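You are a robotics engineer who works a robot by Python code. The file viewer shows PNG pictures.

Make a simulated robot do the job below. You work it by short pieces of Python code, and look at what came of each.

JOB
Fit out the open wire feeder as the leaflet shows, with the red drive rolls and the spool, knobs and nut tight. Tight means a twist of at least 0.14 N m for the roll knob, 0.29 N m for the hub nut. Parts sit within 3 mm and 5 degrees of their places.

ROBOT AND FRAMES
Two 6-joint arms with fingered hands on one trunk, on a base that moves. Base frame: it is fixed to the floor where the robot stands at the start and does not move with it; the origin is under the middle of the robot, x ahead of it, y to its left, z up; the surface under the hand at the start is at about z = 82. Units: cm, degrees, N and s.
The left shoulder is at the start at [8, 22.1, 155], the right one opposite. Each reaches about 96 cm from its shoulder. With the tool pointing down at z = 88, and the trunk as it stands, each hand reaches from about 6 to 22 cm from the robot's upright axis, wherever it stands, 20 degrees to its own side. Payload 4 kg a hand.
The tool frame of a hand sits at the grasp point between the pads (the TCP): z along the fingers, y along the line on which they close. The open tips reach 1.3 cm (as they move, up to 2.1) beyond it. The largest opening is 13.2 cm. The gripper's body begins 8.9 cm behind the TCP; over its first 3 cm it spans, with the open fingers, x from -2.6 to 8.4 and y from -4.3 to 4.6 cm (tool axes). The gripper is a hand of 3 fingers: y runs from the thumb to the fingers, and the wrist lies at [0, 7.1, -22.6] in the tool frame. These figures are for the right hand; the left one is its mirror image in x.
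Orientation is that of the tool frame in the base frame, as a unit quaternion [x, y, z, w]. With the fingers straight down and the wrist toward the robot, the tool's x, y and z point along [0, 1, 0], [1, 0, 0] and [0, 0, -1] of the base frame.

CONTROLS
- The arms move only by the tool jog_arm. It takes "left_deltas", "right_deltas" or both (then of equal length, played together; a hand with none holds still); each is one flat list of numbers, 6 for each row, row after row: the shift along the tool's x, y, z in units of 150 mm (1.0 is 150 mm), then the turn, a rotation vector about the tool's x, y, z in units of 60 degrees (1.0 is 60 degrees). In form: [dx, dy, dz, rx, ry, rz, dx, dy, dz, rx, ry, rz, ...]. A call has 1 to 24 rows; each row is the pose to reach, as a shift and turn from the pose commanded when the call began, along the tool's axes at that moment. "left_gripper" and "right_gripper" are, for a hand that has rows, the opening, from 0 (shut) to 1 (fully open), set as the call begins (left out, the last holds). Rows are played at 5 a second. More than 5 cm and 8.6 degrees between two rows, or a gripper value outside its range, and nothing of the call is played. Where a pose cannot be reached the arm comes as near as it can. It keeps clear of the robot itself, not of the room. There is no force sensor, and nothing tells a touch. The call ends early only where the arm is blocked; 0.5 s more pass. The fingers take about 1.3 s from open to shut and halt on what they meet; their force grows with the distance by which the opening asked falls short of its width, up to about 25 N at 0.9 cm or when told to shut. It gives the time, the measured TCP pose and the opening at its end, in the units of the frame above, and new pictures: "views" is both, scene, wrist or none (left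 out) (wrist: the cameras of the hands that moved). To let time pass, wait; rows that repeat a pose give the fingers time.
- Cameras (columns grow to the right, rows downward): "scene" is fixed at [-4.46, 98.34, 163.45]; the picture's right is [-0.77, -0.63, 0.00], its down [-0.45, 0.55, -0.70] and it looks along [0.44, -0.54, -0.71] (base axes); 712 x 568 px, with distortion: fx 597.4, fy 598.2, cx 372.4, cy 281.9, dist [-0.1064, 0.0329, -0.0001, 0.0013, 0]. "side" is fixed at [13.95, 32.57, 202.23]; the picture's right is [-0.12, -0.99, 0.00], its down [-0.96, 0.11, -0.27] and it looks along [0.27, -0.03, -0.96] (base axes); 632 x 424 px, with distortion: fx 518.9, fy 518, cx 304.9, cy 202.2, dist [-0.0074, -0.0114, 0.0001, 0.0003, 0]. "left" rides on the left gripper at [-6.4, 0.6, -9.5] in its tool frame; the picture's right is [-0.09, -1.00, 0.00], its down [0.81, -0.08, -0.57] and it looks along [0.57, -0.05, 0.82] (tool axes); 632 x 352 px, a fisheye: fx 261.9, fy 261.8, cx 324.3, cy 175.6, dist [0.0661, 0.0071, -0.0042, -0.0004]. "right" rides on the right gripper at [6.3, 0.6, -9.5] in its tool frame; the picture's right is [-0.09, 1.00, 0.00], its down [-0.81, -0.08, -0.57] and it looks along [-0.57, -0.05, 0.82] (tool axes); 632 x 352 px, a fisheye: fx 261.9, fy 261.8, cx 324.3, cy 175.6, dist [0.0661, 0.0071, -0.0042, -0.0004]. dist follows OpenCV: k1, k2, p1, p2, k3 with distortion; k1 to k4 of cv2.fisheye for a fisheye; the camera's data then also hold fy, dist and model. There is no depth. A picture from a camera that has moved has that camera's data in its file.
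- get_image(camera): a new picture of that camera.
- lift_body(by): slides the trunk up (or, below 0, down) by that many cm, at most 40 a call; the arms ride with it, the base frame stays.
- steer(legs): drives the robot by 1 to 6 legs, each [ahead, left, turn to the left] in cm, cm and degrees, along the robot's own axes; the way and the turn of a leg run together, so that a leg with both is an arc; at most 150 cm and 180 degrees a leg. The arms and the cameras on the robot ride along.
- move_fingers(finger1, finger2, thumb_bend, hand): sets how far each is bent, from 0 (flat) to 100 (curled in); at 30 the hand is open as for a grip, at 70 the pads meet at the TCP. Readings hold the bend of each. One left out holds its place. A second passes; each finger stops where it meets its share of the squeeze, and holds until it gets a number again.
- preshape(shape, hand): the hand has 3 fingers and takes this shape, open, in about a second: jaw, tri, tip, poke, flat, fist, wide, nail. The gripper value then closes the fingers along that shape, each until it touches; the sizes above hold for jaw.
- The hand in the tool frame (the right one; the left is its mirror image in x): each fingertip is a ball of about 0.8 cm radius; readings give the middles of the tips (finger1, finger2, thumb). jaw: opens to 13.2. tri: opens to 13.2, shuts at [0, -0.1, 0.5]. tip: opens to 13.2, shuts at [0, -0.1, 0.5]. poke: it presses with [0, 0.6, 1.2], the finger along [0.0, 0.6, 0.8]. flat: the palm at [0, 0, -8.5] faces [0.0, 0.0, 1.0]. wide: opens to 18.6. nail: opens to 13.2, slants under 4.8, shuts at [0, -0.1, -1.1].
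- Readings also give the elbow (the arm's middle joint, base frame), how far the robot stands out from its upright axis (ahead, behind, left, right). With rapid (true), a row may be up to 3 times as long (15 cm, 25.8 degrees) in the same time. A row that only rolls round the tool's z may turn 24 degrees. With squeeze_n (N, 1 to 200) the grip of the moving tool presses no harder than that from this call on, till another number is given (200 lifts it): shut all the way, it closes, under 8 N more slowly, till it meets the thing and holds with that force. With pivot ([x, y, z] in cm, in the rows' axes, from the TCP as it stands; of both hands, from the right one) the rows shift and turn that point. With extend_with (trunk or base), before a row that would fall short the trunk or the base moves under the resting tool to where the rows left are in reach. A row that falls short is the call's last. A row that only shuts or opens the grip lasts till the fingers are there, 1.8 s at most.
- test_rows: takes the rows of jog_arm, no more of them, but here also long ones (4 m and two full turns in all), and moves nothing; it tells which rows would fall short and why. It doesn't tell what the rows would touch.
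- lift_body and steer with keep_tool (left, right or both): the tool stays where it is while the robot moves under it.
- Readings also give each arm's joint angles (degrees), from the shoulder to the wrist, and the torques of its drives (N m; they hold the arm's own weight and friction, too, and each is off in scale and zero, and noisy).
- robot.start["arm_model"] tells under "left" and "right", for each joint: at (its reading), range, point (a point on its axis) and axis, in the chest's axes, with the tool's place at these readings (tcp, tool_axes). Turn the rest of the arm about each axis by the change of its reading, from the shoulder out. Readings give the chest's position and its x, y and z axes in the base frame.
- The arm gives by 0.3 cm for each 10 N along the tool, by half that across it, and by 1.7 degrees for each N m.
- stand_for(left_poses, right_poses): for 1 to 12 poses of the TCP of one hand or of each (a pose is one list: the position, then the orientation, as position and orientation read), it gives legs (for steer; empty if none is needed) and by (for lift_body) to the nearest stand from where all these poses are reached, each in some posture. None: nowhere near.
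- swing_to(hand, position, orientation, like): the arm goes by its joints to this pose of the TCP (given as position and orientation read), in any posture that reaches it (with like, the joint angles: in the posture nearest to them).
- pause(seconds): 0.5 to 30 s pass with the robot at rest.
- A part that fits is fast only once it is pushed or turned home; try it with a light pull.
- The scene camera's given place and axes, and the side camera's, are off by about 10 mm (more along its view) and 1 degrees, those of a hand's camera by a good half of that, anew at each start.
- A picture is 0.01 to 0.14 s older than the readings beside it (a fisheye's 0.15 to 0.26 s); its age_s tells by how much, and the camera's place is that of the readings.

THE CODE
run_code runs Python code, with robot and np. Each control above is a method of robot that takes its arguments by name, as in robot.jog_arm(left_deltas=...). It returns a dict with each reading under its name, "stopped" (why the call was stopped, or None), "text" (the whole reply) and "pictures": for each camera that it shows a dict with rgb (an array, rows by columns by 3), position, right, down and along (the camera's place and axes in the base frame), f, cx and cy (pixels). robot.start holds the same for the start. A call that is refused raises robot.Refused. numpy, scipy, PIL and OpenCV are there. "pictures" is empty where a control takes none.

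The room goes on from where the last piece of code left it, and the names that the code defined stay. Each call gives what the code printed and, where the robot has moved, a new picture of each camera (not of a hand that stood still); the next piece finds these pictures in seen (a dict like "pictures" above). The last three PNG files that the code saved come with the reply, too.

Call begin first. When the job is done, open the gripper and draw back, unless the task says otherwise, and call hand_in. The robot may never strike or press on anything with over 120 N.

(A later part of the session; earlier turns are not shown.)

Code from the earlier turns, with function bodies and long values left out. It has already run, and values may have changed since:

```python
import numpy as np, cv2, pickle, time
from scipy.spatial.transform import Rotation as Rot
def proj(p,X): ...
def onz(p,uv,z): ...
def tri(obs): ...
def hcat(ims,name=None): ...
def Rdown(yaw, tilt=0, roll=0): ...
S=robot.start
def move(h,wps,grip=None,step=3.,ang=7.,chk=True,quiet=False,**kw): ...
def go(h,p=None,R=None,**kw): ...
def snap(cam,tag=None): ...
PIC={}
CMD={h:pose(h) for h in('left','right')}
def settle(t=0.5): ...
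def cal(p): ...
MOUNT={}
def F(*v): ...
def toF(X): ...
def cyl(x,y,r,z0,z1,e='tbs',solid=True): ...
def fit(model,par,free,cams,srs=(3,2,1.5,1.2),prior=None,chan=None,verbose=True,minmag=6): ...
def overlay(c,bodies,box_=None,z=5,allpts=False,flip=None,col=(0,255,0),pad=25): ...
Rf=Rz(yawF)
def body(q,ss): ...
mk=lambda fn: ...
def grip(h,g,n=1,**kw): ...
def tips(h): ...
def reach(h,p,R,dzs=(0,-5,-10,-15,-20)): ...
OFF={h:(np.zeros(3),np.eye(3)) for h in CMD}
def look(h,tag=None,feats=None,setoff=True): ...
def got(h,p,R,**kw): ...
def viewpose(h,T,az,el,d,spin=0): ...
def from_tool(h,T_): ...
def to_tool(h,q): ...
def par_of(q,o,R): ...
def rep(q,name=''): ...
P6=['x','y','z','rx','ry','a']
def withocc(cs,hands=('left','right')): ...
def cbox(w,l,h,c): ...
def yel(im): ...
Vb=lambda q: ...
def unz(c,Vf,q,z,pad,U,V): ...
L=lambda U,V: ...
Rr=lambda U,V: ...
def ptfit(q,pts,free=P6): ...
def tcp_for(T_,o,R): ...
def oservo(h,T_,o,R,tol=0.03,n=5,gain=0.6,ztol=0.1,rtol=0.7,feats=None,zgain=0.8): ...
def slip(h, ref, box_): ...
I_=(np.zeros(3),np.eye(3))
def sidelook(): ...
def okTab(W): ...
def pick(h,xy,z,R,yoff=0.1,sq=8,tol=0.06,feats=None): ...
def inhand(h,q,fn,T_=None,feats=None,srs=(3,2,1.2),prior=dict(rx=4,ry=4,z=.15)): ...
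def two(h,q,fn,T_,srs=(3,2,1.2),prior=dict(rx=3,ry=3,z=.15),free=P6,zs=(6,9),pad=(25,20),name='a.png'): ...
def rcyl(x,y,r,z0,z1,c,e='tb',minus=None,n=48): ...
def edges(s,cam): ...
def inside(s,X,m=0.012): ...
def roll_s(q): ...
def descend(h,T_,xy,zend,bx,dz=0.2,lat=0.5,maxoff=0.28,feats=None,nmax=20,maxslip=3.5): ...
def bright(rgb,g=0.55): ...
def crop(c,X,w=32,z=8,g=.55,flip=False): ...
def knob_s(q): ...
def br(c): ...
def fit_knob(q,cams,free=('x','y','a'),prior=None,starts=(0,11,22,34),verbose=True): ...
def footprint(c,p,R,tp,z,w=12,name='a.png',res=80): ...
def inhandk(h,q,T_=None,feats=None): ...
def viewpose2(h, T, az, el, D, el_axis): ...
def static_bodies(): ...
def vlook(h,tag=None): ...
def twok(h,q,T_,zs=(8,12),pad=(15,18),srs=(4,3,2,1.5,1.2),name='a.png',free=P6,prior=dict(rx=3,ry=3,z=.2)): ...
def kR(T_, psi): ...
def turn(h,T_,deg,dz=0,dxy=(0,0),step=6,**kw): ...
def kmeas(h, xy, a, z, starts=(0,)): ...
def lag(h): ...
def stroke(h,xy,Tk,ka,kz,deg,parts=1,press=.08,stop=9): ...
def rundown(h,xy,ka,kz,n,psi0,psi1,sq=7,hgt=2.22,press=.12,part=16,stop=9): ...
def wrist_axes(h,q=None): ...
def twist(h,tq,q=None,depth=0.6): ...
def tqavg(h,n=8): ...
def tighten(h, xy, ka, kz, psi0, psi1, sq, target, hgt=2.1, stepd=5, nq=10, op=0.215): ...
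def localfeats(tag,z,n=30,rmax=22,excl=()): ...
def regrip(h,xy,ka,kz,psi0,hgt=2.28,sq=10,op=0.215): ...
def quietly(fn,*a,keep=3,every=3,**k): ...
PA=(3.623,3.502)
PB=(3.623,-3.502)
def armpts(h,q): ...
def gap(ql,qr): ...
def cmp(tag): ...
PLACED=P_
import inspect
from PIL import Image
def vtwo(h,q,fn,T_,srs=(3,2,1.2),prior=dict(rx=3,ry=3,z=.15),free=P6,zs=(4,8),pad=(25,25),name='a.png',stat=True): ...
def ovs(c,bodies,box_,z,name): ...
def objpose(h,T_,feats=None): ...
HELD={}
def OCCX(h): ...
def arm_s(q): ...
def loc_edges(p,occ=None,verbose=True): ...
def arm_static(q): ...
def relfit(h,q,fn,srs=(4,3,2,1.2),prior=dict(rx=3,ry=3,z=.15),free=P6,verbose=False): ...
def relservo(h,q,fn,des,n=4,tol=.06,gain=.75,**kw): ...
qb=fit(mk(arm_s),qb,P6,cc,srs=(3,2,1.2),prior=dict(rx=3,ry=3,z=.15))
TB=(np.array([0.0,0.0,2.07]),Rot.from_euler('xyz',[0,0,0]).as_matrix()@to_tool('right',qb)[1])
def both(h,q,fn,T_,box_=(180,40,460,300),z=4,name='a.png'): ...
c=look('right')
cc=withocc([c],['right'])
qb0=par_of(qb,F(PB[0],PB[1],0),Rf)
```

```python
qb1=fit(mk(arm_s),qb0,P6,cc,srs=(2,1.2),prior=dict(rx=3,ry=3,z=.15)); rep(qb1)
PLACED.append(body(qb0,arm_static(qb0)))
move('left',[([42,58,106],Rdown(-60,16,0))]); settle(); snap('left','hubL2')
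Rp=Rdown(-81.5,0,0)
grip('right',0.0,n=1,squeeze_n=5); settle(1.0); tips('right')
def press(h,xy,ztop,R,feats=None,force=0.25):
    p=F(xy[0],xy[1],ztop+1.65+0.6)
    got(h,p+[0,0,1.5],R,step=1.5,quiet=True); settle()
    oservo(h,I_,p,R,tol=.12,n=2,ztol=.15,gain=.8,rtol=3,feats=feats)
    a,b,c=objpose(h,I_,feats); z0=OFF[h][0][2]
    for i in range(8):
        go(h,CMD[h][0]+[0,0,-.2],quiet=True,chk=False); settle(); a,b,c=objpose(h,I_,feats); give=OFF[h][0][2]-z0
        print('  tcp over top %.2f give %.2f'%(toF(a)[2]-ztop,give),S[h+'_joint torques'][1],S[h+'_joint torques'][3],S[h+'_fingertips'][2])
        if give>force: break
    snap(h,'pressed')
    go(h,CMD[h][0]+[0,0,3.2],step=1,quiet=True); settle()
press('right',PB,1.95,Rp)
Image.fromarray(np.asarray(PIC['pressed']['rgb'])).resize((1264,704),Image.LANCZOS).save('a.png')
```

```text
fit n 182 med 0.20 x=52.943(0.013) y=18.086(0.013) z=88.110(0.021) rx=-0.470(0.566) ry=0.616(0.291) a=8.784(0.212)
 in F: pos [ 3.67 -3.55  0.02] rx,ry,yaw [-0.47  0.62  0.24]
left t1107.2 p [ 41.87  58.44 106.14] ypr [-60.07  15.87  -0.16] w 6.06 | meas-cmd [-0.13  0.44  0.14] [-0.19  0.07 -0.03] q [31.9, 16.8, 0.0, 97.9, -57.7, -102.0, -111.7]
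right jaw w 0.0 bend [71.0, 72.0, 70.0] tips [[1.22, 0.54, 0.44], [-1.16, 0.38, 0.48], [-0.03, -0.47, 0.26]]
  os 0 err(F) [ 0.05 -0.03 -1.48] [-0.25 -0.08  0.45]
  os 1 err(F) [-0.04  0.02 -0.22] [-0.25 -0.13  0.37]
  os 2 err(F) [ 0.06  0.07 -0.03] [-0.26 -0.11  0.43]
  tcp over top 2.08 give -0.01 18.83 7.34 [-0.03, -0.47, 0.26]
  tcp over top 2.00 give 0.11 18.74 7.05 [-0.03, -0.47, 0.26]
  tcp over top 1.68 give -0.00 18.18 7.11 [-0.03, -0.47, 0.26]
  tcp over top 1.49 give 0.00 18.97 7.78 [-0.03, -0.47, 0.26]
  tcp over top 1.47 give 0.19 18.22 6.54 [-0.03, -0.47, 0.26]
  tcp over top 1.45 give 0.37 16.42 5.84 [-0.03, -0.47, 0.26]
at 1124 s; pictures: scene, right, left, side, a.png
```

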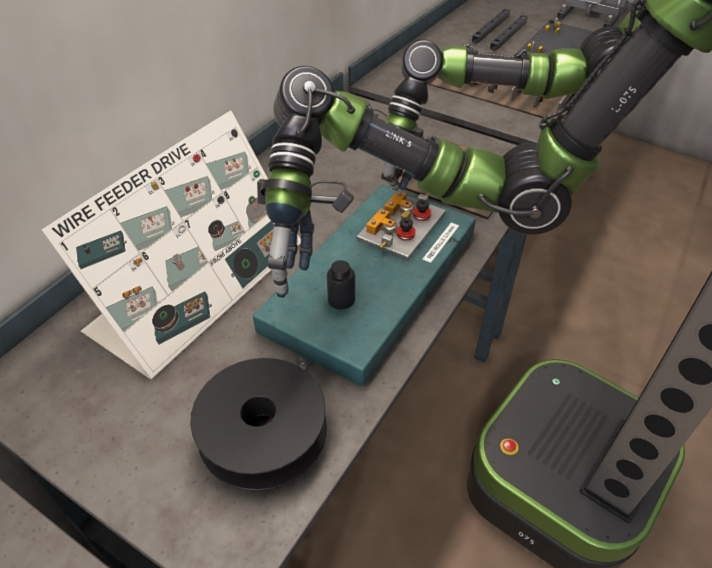

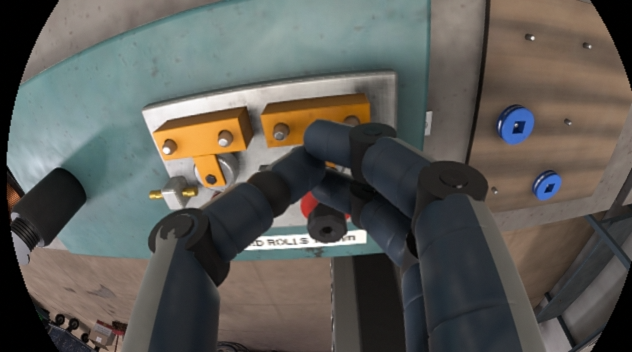

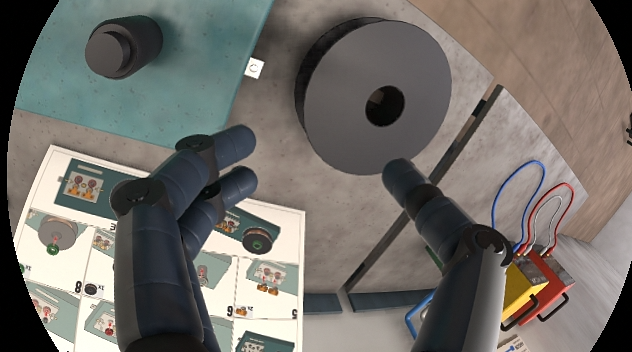

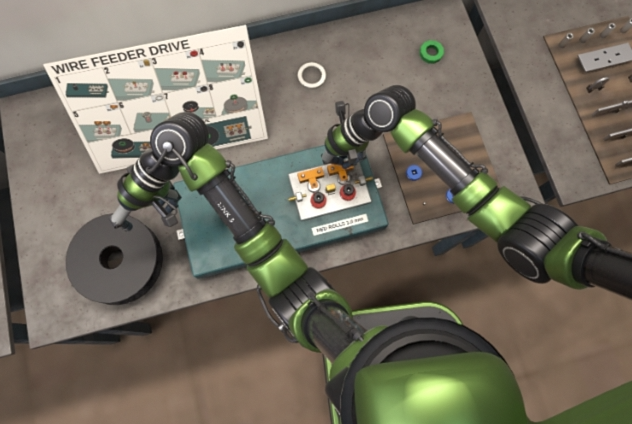

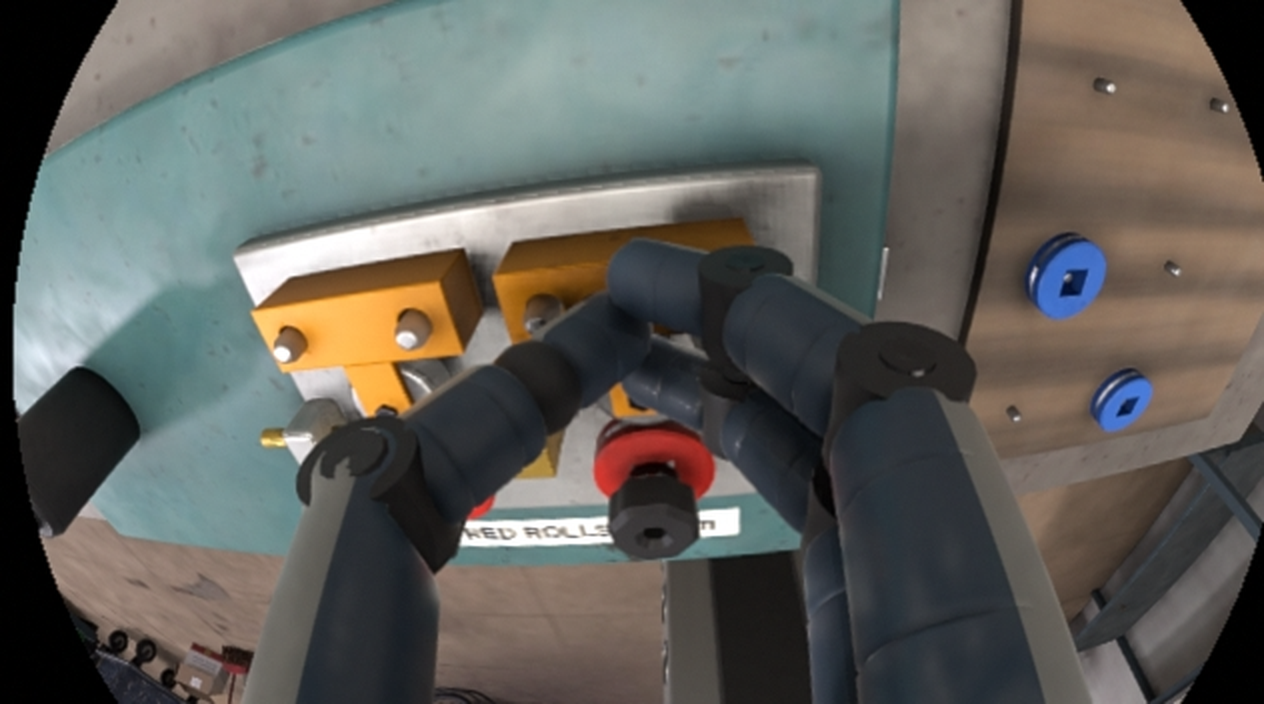

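```python
move('right',[(CMD['right'][0]+[0,0,1],CMD['right'][1])],quiet=True)
press('right',PA,1.95-.15,Rp)
move('right',[(CMD['right'][0]+[0,0,4],CMD['right'][1])],grip=0.75); settle()
c=look('right','afterarms'); cc=withocc([c],['right'])
for xy in (PA,PB):
    r_=fit(mk(arm_s),par_of(qb,F(xy[0],xy[1],0),Rf),P6,cc,srs=(2,1.2),prior=dict(rx=3,ry=3,z=.15)); rep(r_)
hcat([overlay(cc[0],static_bodies(),box_=(200,60,460,260),z=5,flip=False)],'a.png')
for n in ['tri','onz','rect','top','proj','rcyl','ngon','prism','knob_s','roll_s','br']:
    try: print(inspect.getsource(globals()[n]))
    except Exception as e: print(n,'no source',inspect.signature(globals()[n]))
print(list(PIC))
```

```text
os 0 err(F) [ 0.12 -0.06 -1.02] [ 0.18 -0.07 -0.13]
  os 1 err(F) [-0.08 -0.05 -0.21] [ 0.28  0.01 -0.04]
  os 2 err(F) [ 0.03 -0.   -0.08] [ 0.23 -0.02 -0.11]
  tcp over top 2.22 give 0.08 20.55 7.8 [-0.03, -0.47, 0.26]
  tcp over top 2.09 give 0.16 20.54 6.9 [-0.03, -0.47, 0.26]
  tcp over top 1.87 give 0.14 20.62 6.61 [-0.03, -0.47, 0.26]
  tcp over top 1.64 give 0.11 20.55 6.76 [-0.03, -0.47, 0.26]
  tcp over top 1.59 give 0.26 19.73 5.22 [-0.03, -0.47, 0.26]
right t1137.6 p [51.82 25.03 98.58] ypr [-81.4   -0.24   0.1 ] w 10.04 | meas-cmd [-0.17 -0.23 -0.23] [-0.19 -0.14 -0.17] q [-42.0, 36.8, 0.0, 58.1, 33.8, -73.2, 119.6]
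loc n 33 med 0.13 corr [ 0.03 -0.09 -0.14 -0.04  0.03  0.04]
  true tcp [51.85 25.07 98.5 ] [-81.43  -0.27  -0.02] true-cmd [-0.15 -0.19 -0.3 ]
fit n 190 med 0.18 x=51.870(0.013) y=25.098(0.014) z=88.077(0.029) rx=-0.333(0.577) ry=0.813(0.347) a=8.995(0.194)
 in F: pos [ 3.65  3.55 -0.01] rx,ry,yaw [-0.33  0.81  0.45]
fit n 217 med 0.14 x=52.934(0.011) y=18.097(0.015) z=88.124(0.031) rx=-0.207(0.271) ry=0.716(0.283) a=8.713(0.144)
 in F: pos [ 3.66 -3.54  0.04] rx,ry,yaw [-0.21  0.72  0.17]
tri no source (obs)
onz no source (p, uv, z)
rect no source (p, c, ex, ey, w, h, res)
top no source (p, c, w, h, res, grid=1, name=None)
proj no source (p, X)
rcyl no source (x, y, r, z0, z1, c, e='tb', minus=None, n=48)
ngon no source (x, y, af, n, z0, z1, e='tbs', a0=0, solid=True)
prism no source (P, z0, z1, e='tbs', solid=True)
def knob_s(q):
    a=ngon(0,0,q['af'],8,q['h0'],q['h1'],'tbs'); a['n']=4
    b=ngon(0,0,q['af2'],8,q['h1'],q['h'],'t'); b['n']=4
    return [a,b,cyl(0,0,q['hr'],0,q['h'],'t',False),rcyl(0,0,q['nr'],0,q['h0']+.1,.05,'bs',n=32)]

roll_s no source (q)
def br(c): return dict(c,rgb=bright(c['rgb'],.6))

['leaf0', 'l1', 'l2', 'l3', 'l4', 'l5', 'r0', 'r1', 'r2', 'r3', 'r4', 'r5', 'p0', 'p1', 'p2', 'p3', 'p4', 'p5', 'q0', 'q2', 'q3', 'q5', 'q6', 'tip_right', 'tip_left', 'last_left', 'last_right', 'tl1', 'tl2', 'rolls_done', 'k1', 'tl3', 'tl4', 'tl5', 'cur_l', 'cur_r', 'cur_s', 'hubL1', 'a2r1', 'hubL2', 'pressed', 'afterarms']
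at 1138 s; pictures: scene, right, side, a.png
```

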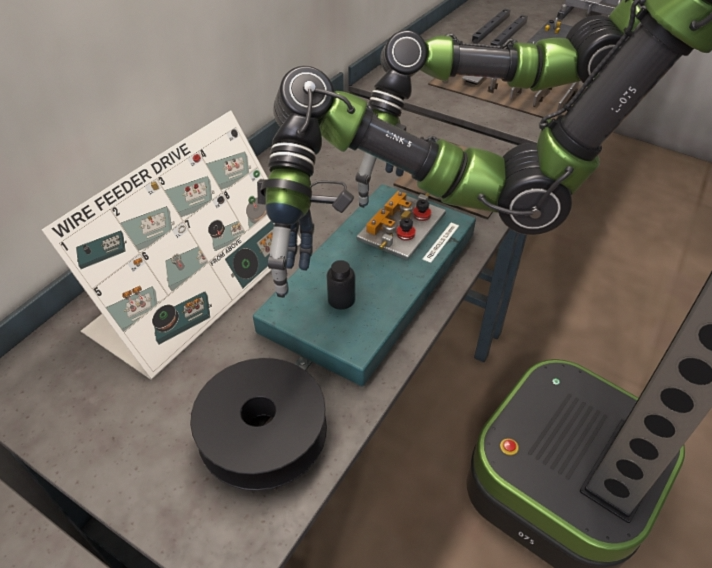

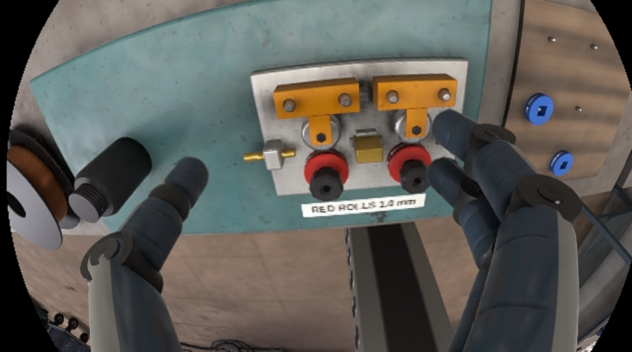

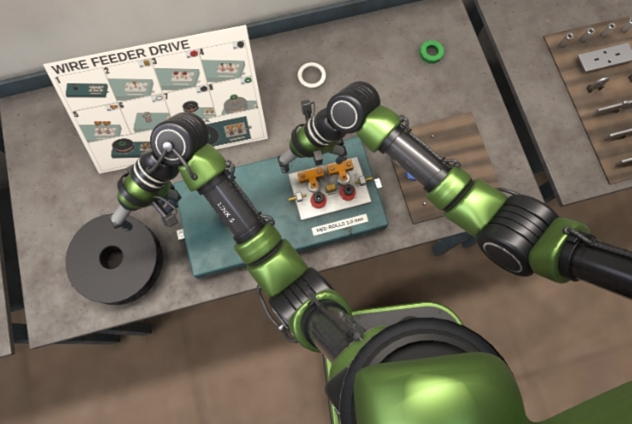

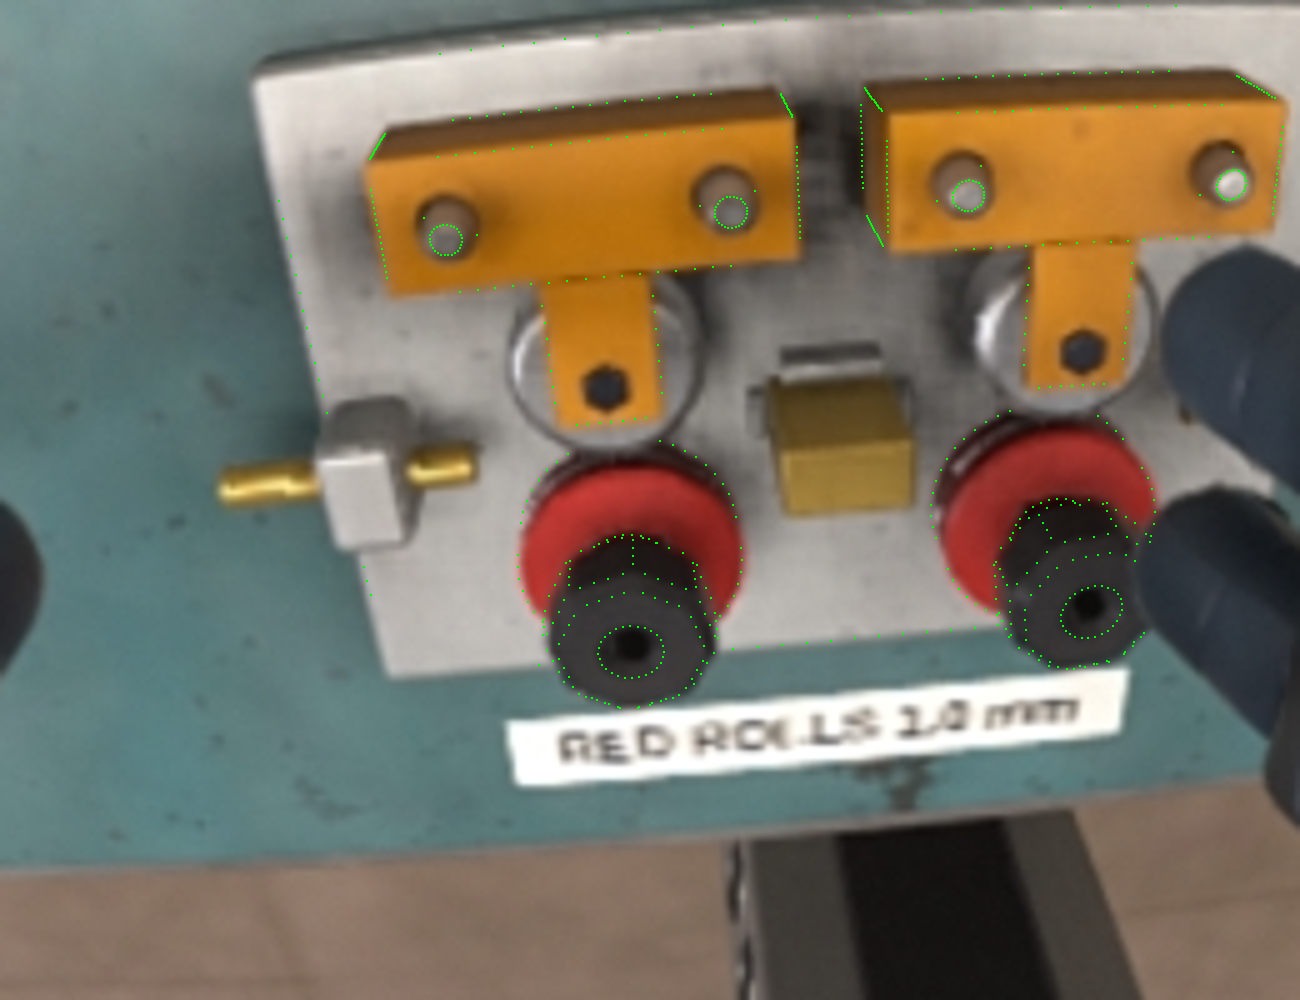

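```python
Image.fromarray(np.asarray(PIC['leaf0']['rgb'])).resize((1580,880),Image.LANCZOS).save('a.png')
def hub_s(q): return [rcyl(0,0,q['R'],0,q['H'],q['ch'],'tb'),cyl(0,0,q['r'],q['H'],q['H2'],'ts')]
cs=[]
for t in ['afterarms','cur_l','hubL1','hubL2','cur_r']:
    c=cal(t); cs.append(c); print(t,c['position'])
X=tri([(cs[0],(87,210)),(cs[2],(289,77)),(cs[3],(104,55)),(cs[1],(618,143))]); print(X)
HB=dict(x=45,y=46,z=86.88,a=0,R=2.5,H=6,ch=.2,r=1.6,H2=8)
```

```text
afterarms [ 57.61  25.12 107.31]
cur_l [ 45.35  24.56 105.86]
hubL1 [ 41.11  39.37 115.59]
hubL2 [ 37.42  52.41 115.34]
cur_r [ 68.29   6.72 102.04]
(array([44.85, 44.28, 94.92]), array([3.94, 1.11, 2.19, 1.87]))
at 1138 s; pictures: a.png
```

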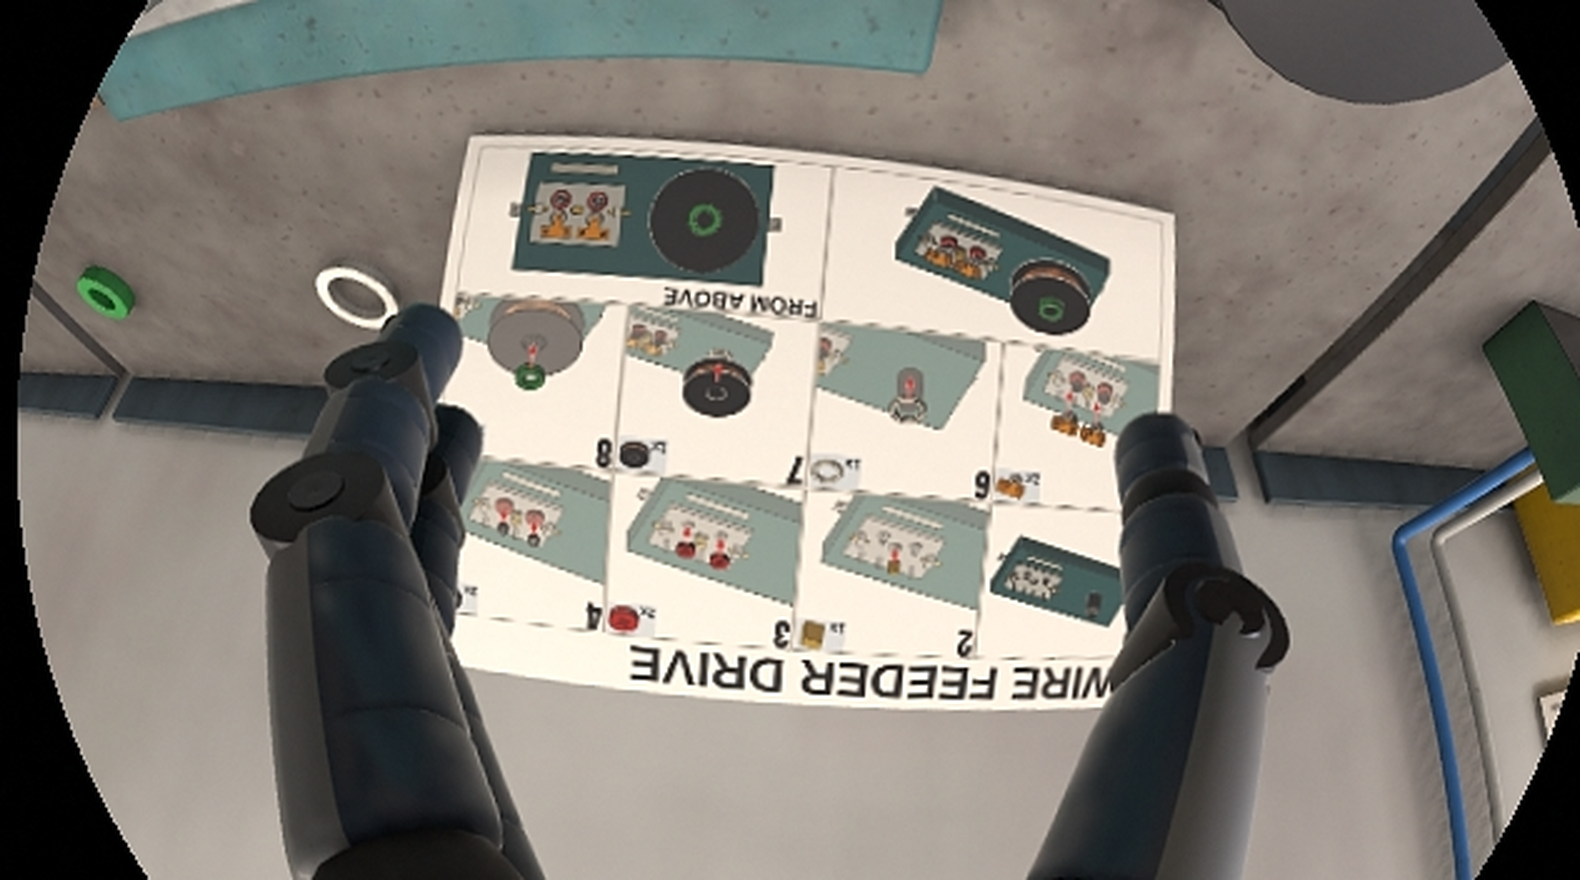

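```python
HB=dict(x=44.85,y=44.28,z=86.88,a=0,R=2.45,H=6.3,ch=.2,r=1.55,H2=8.04)
def crop_ov(c,bs,X,half=55,z=4):
    u=proj(c,X)[0]; x0=int(np.clip(u[0]-half,0,632-2*half)); y0=int(np.clip(u[1]-half,0,352-2*half))
    return overlay(br(c),bs,box_=(x0,y0,x0+2*half,y0+2*half),z=z,flip=False)
HB=fit(mk(hub_s),HB,['x','y','R','H','r','H2'],cs,srs=(5,4,3,2,1.5))
hcat([crop_ov(c,mk(hub_s)(HB),[44.85,44.28,91]) for c in cs[:3]],'a.png')
hcat([crop_ov(c,mk(hub_s)(HB),[44.85,44.28,91]) for c in cs[3:]],'b.png')
print(toF([HB['x'],HB['y'],HB['z']]))
```

```text
fit n 405 med 0.35 x=44.945(0.005) y=44.278(0.007) R=2.502(0.007) H=6.156(0.028) r=1.588(0.006) H2=8.060(0.009)
[-0.35 23.54 -1.21]
at 1138 s; pictures: a.png, b.png
```

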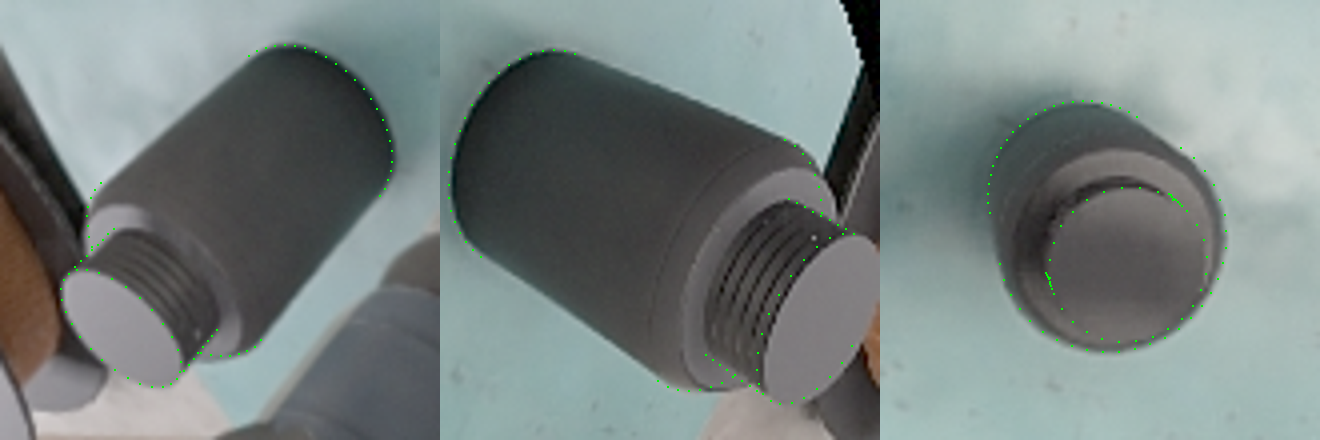

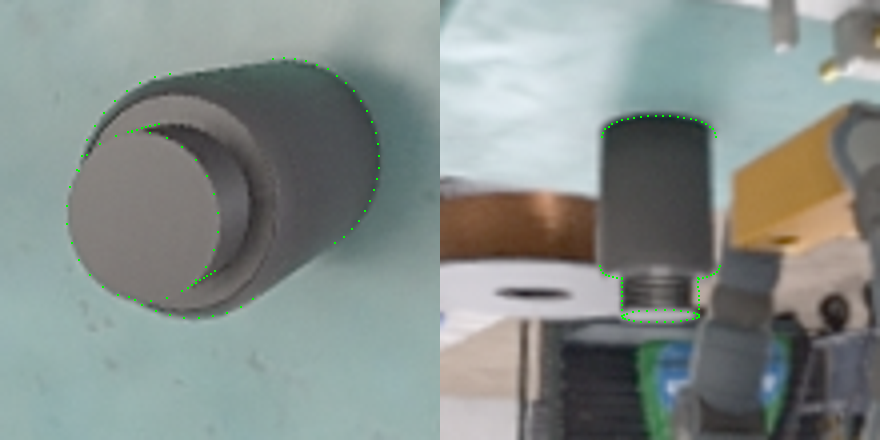

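```python
print({k:v for k,v in S.items() if 'stand' in k or 'chest' in k or 'trunk' in k or 'base' in k})
for h,p in(('left',[80.7,23.6,82.2]),('right',[80.7,23.6,82.2]),('right',[85,-9.4,83.7]),('left',[85,-9.4,83.7])):
    for psi in(-90,-120,-150,-175,150,120):
        reach(h,np.array(p),Rdown(psi,0,0),[-10,-20,-30,-40])
```

```text
{'trunk travel left (down, up)': [-75.3, 8.7], 'stands out': [60.8, 29.0, 64.0, 31.9], 'chest position': [0.29, 0.27, 149.97], 'chest axes': [[1.0, 0.0, -0.0025], [0.0, 1.0, -0.0018], [0.0025, 0.0018, 1.0]]}
left [80.7 23.6 82.2] -90.0 -10:- -20:- -30:- -40:-
left [80.7 23.6 82.2] -120.0 -10:- -20:- -30:[-4, 64, 29, -37, -76, -112] -40:[-4, 66, 41, -35, -87, -121]
left [80.7 23.6 82.2] -150.0 -10:- -20:[-2, 57, 27, -26, -51, -137] -30:[-2, 54, 48, -22, -68, -146] -40:[-2, 59, 55, -20, -79, -151]
left [80.7 23.6 82.2] -175.0 -10:- -20:- -30:- -40:-
left [80.7 23.6 82.2] 150.0 -10:- -20:[4, 58, 25, 28, -51, 134] -30:[4, 55, 47, 23, -69, 144] -40:[4, 60, 54, 21, -80, 149]
left [80.7 23.6 82.2] 120.0 -10:- -20:- -30:[6, 65, 27, 37, -76, 110] -40:[6, 67, 39, 36, -88, 119]
right [80.7 23.6 82.2] -90.0 -10:- -20:- -30:- -40:-
right [80.7 23.6 82.2] -120.0 -10:- -20:- -30:- -40:-
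right [80.7 23.6 82.2] -150.0 -10:- -20:- -30:- -40:-
right [80.7 23.6 82.2] -175.0 -10:- -20:- -30:- -40:-
right [80.7 23.6 82.2] 150.0 -10:- -20:- -30:- -40:-
right [80.7 23.6 82.2] 120.0 -10:- -20:- -30:- -40:-
right [85.  -9.4 83.7] -90.0 -10:- -20:- -30:- -40:-
right [85.  -9.4 83.7] -120.0 -10:- -20:- -30:- -40:-
right [85.  -9.4 83.7] -150.0 -10:- -20:- -30:- -40:[-7, 77, 22, 17, -62, 154]
right [85.  -9.4 83.7] -175.0 -10:- -20:- -30:- -40:-
right [85.  -9.4 83.7] 150.0 -10:- -20:- -30:- -40:-
right [85.  -9.4 83.7] 120.0 -10:- -20:- -30:- -40:-
left [85.  -9.4 83.7] -90.0 -10:- -20:- -30:- -40:-
left [85.  -9.4 83.7] -120.0 -10:- -20:- -30:- -40:-
left [85.  -9.4 83.7] -150.0 -10:- -20:- -30:- -40:-
left [85.  -9.4 83.7] -175.0 -10:- -20:- -30:- -40:-
left [85.  -9.4 83.7] 150.0 -10:- -20:- -30:- -40:-
left [85.  -9.4 83.7] 120.0 -10:- -20:- -30:- -40:-
at 1138 s; pictures: none, as the robot has not moved
```

```python
sc=snap('scene','sc1'); sd=snap('side','sd1')
Image.fromarray(np.asarray(sc['rgb'])).resize((1424,1136),Image.LANCZOS).save('a.png')
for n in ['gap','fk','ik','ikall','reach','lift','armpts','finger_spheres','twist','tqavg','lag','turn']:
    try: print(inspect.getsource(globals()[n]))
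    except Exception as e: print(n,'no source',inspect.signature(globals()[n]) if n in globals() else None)
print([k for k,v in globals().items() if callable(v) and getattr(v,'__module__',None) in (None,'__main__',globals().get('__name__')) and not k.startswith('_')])
print(robot.start['arm_model']['left'])
```

```text
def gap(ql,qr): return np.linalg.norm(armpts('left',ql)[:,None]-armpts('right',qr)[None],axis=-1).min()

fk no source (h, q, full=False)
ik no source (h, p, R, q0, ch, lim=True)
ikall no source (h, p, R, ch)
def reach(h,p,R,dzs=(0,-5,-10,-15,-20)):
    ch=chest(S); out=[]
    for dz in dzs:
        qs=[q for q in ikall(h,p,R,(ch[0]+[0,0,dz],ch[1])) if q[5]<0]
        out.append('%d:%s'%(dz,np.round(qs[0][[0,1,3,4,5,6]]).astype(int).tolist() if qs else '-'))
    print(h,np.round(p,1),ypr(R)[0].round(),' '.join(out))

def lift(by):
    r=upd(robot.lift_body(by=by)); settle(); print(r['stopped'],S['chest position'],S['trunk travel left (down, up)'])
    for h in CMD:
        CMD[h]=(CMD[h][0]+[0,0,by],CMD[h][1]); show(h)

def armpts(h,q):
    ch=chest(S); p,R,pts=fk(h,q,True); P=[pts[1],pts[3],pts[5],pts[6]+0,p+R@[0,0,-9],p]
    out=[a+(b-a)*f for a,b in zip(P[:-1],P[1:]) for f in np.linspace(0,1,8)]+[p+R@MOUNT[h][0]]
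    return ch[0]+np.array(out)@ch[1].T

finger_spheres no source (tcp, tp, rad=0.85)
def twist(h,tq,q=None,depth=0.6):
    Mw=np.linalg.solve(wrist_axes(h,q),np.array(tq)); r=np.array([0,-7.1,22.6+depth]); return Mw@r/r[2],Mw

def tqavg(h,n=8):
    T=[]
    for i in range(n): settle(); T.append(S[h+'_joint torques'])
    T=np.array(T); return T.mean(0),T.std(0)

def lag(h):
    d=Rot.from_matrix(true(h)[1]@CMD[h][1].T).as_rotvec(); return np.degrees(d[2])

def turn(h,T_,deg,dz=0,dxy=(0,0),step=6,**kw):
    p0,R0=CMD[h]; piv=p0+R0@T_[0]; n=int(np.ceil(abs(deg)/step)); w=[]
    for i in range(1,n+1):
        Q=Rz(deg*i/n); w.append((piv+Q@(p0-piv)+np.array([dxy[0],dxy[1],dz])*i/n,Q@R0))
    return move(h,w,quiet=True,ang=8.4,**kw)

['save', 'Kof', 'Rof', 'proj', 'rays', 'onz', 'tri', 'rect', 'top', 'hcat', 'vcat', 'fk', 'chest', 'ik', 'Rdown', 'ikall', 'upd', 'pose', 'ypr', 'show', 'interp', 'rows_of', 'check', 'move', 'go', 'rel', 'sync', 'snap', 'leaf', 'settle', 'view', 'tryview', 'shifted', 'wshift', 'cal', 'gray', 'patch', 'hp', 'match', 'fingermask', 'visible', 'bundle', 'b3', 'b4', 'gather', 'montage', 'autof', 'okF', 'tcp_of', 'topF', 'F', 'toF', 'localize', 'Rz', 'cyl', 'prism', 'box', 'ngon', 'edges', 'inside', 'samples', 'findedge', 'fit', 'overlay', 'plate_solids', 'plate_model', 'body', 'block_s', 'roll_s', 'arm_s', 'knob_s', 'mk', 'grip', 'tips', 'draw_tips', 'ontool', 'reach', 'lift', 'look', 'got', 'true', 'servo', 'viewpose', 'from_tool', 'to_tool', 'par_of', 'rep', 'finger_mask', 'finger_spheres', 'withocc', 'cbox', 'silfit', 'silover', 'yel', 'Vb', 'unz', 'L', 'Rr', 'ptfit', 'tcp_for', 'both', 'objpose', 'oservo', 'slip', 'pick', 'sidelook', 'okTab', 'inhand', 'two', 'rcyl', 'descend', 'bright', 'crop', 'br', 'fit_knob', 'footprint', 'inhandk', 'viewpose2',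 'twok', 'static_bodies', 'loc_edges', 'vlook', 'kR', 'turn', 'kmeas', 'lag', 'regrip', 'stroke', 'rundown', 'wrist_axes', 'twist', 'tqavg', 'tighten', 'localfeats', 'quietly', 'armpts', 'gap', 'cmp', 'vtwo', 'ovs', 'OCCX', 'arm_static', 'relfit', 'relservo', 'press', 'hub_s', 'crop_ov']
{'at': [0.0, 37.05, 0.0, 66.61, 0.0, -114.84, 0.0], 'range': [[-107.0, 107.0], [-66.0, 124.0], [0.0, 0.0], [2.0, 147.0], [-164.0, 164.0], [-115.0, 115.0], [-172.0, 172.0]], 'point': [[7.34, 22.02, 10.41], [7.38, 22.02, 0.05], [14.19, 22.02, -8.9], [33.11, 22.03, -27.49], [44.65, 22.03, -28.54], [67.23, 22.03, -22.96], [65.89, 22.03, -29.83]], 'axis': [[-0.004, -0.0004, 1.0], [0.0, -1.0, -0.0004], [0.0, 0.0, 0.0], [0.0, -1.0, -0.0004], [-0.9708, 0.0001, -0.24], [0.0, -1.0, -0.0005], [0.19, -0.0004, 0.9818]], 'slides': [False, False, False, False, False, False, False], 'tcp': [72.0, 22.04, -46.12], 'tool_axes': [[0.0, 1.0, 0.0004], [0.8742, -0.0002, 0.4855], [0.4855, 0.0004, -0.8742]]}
at 1138 s; pictures: a.png
```

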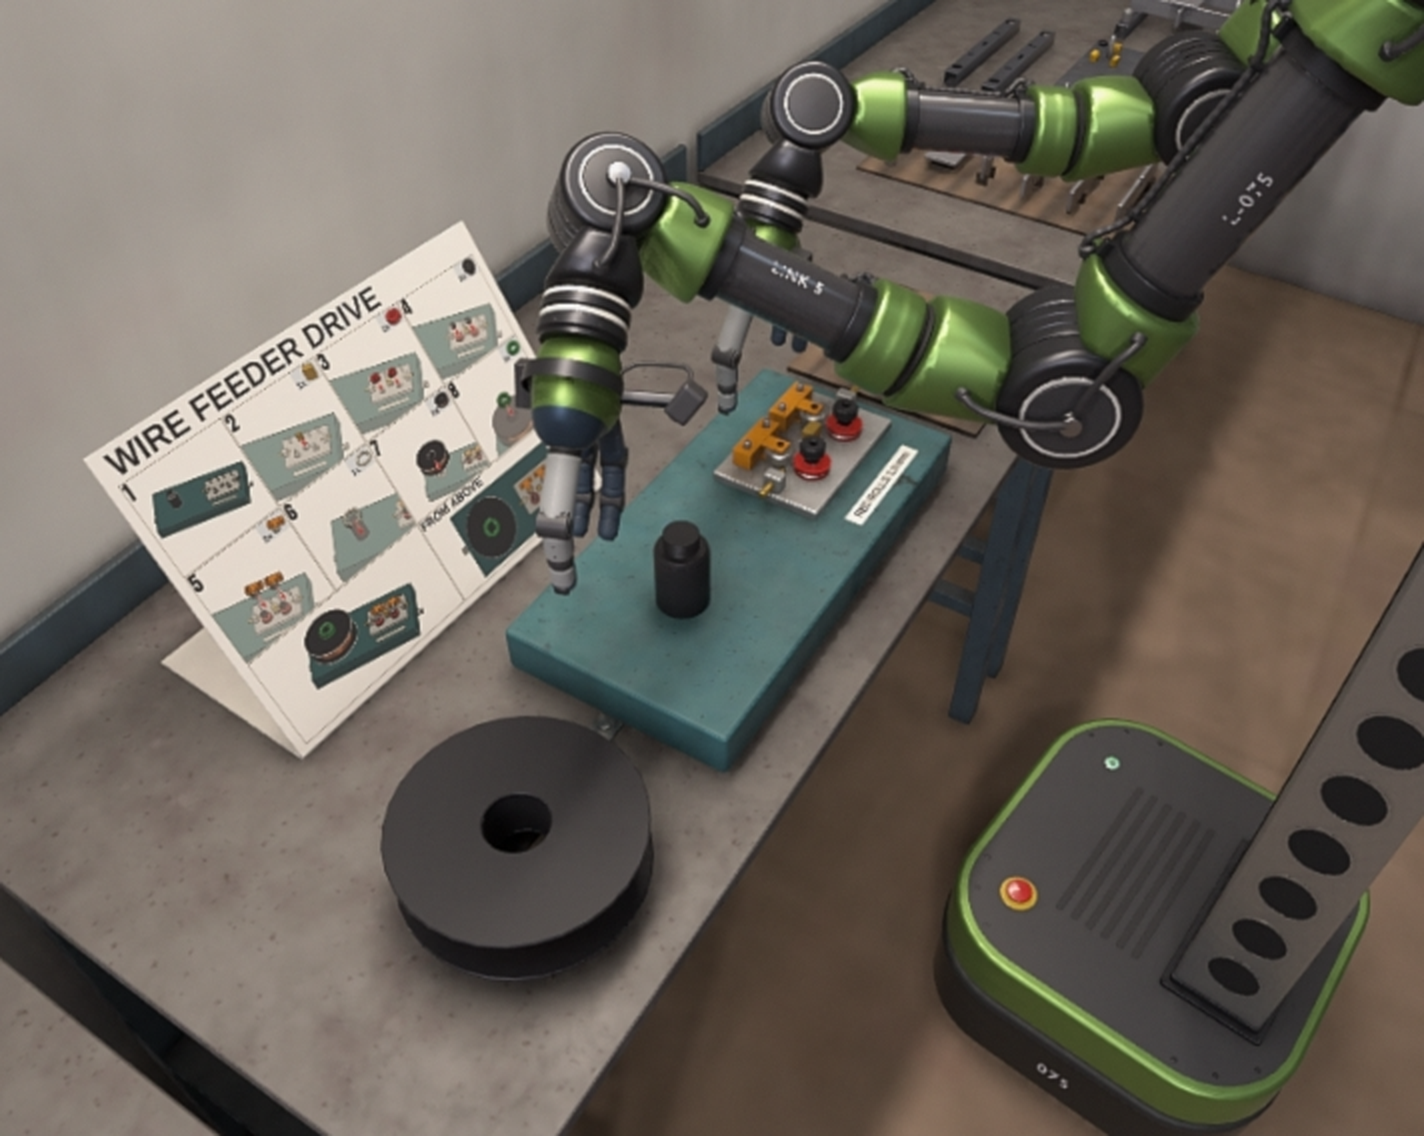

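```python
print('leg',onz(sc,np.array([[481,360],[497,338]]),0))
print('base',onz(sc,np.array([[478,440],[545,362],[684,455],[610,545]]),25))
print('table edge',onz(sc,np.array([[510,230],[400,385],[290,560],[0,443],[160,565]]),82))
def spool_s(q):
    return [cyl(0,0,q['R'],0,q['t'],'tb'),cyl(0,0,q['Rw'],q['t'],q['H']-q['t'],'s'),cyl(0,0,q['R'],q['H']-q['t'],q['H'],'tb'),cyl(0,0,q['rb'],0,q['H'],'t',False)]
cs=[cal(t) for t in ['afterarms','hubL1','hubL2','cur_r','leaf0']]
print(tri([(cs[0],(16,206)),(cs[1],(478,92)),(cs[2],(385,105)),(cs[3],(263,270))]))
```

```text
leg [[ 45.05 -20.94   0.  ]
 [ 45.82 -32.77   0.  ]]
base [[ 24.11  19.95  25.  ]
 [ 22.53 -13.79  25.  ]
 [-20.79  -9.69  25.  ]
 [-15.15  24.18  25.  ]]
table edge [[ 33.6    5.94  82.  ]
 [ 27.82  51.66  82.  ]
 [ 21.93  83.47  82.  ]
 [ 69.25 100.72  82.  ]
 [ 34.76  95.33  82.  ]]
(array([37.76, 71.  , 89.25]), array([2.18, 1.54, 0.73, 0.69]))
at 1138 s; pictures: none, as the robot has not moved
```

```python
SP=dict(x=37.76,y=71.0,z=82.0,a=0,R=10,t=.5,Rw=8.5,H=7.2,rb=2.6)
SP=fit(mk(spool_s),SP,['x','y','R','H','rb'],cs[:4],srs=(6,5,4,3,2))
SP=fit(mk(spool_s),SP,['x','y','R','H','rb','z','Rw','t'],cs[:4],srs=(4,3,2,1.5))
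hcat([crop_ov(c,mk(spool_s)(SP),[SP['x'],SP['y'],86],half=90,z=4) for c in cs[1:3]],'a.png')
hcat([crop_ov(c,mk(spool_s)(SP),[SP['x'],SP['y'],86],half=60,z=6) for c in (cs[0],cs[3])],'b.png')
```

```text
fit n 330 med 0.34 x=37.955(0.009) y=71.104(0.020) R=9.919(0.012) H=7.252(0.017) rb=2.628(0.010)
fit n 380 med 0.26 x=37.961(0.009) y=71.087(0.022) R=9.927(0.011) H=6.912(0.044) rb=2.628(0.010) z=82.346(0.043) Rw=8.558(0.059) t=-0.008(0.017)
at 1138 s; pictures: a.png, b.png
```

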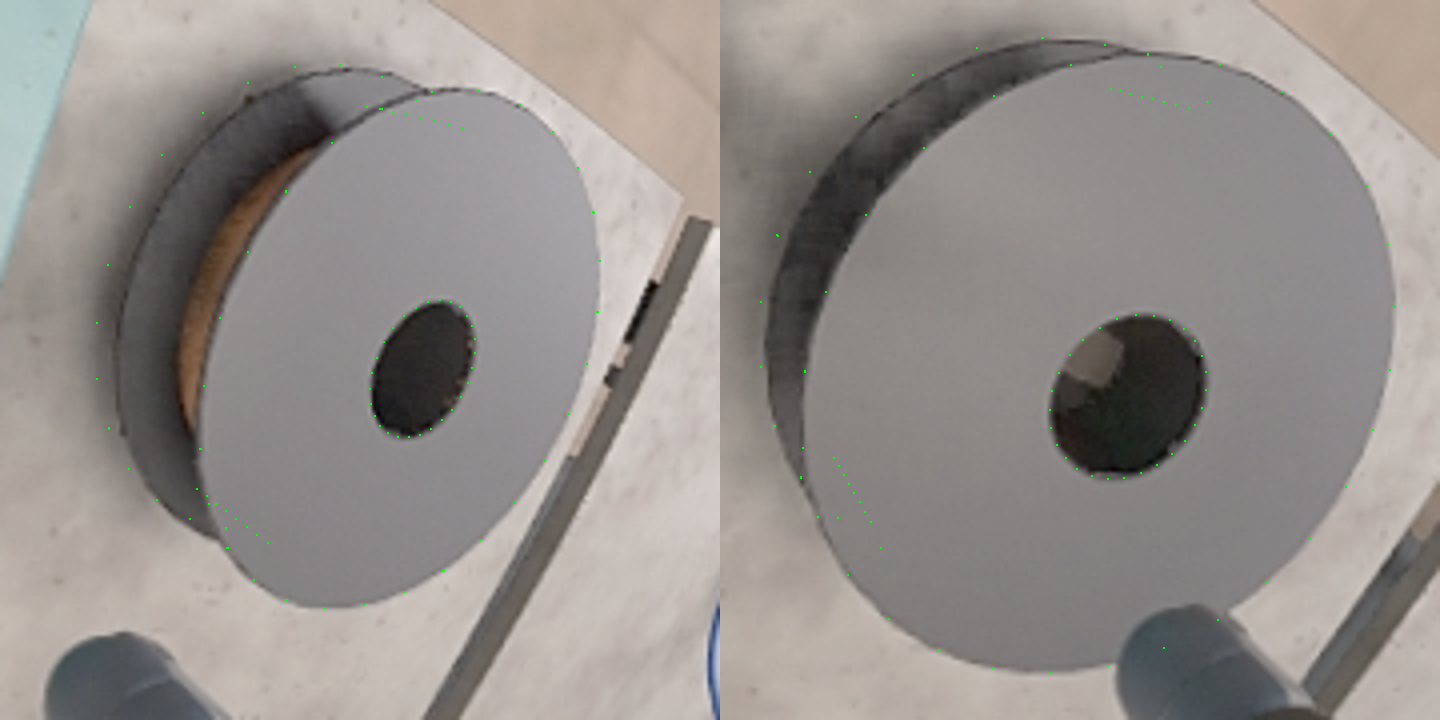

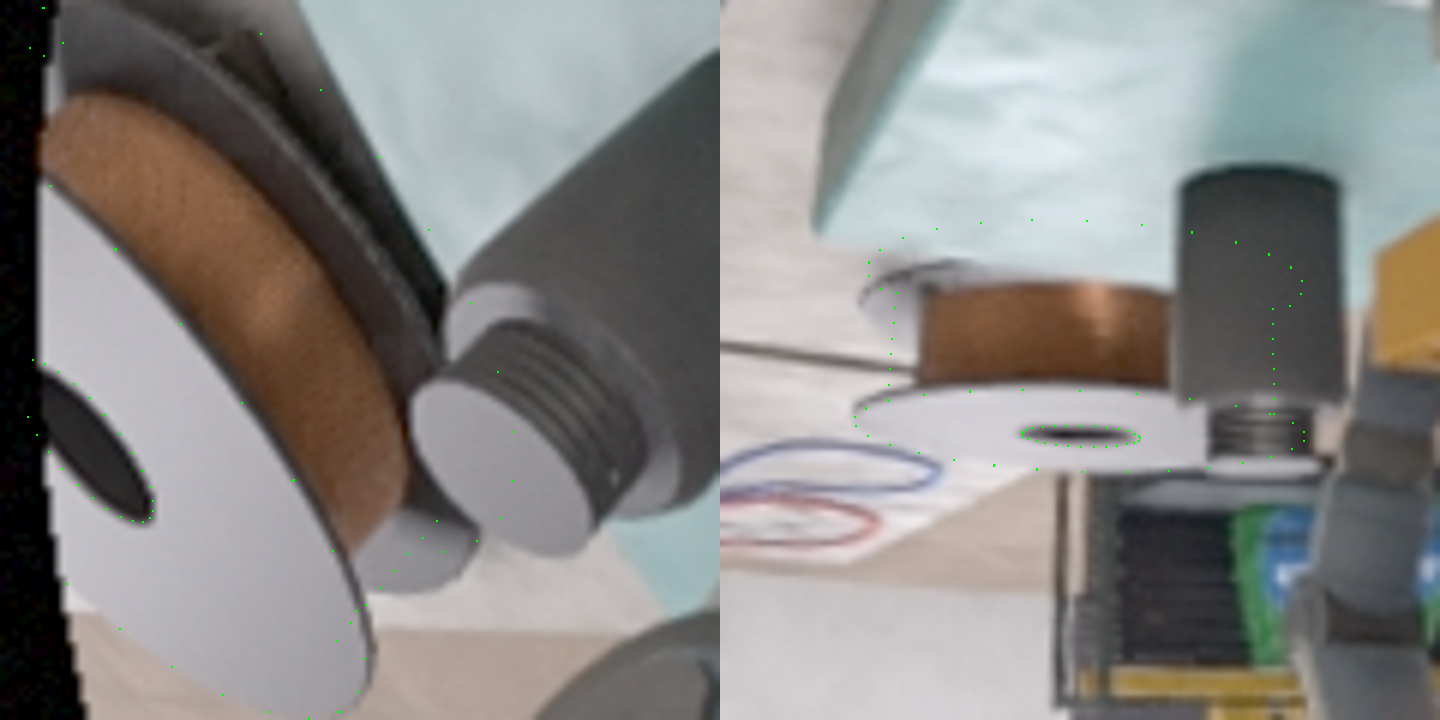

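```python
move('right',[([54,10,102],Rdown(-95,0,0)),([56,-22,104],Rdown(-120,0,0)),([48,-44,110],Rdown(-128,0,12))])
T=np.array([38,71.1,86.])
for az in(0,45,90,135,180,225,270,315):
    p,R=viewpose('left',T,az,30,26); cam=p+R@MOUNT['left'][0]
    print(az,'cam',cam,'tcp',p,'z',R[:,2],'y',R[:,1]); reach('left',p,R,[0,-10])
```

```text
right t1144.9 p [ 48.   -44.19 109.73] ypr [-127.68   -0.06   11.91] w 9.99 | meas-cmd [ 0.   -0.19 -0.27] [0.01 0.11 0.32] q [38.1, 11.0, 0.0, 116.9, 43.1, -109.6, 107.0]
0 cam [  5.72  70.5  104.91] tcp [15.48 71.1  99.  ] z [ 0.42  0.   -0.91] y [ 0. -1.  0.]
left [15.5 71.1 99. ] -90.0 0:- -10:[92, 12, 111, 21, -81, -169]
45 cam [ 15.6   47.85 104.91] tcp [22.08 55.18 99.  ] z [ 0.3   0.3  -0.91] y [ 0.71 -0.71  0.  ]
left [22.1 55.2 99. ] -45.0 0:[60, -20, 126, -34, -75, -96] -10:[60, -14, 139, -33, -91, -106]
90 cam [ 38.6   38.82 104.91] tcp [38.   48.58 99.  ] z [ 0.    0.42 -0.91] y [1. 0. 0.]
left [38.  48.6 99. ] 0.0 0:- -10:-
135 cam [ 61.25  48.7  104.91] tcp [53.92 55.18 99.  ] z [-0.3   0.3  -0.91] y [0.71 0.71 0.  ]
left [53.9 55.2 99. ] 45.0 0:- -10:-
180 cam [ 70.28  71.7  104.91] tcp [60.52 71.1  99.  ] z [-0.42  0.   -0.91] y [0. 1. 0.]
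left [60.5 71.1 99. ] 90.0 0:- -10:-
225 cam [ 60.4   94.35 104.91] tcp [53.92 87.02 99.  ] z [-0.3  -0.3  -0.91] y [-0.71  0.71  0.  ]
left [53.9 87.  99. ] 135.0 0:- -10:-
270 cam [ 37.4  103.38 104.91] tcp [38.   93.62 99.  ] z [-0.   -0.42 -0.91] y [-1.  0.  0.]
left [38.  93.6 99. ] -180.0 0:- -10:-
315 cam [ 14.75  93.5  104.91] tcp [22.08 87.02 99.  ] z [ 0.3  -0.3  -0.91] y [-0.71 -0.71  0.  ]
left [22.1 87.  99. ] -135.0 0:- -10:[88, 54, 40, 43, -78, 143]
at 1145 s; pictures: scene, right, side
```

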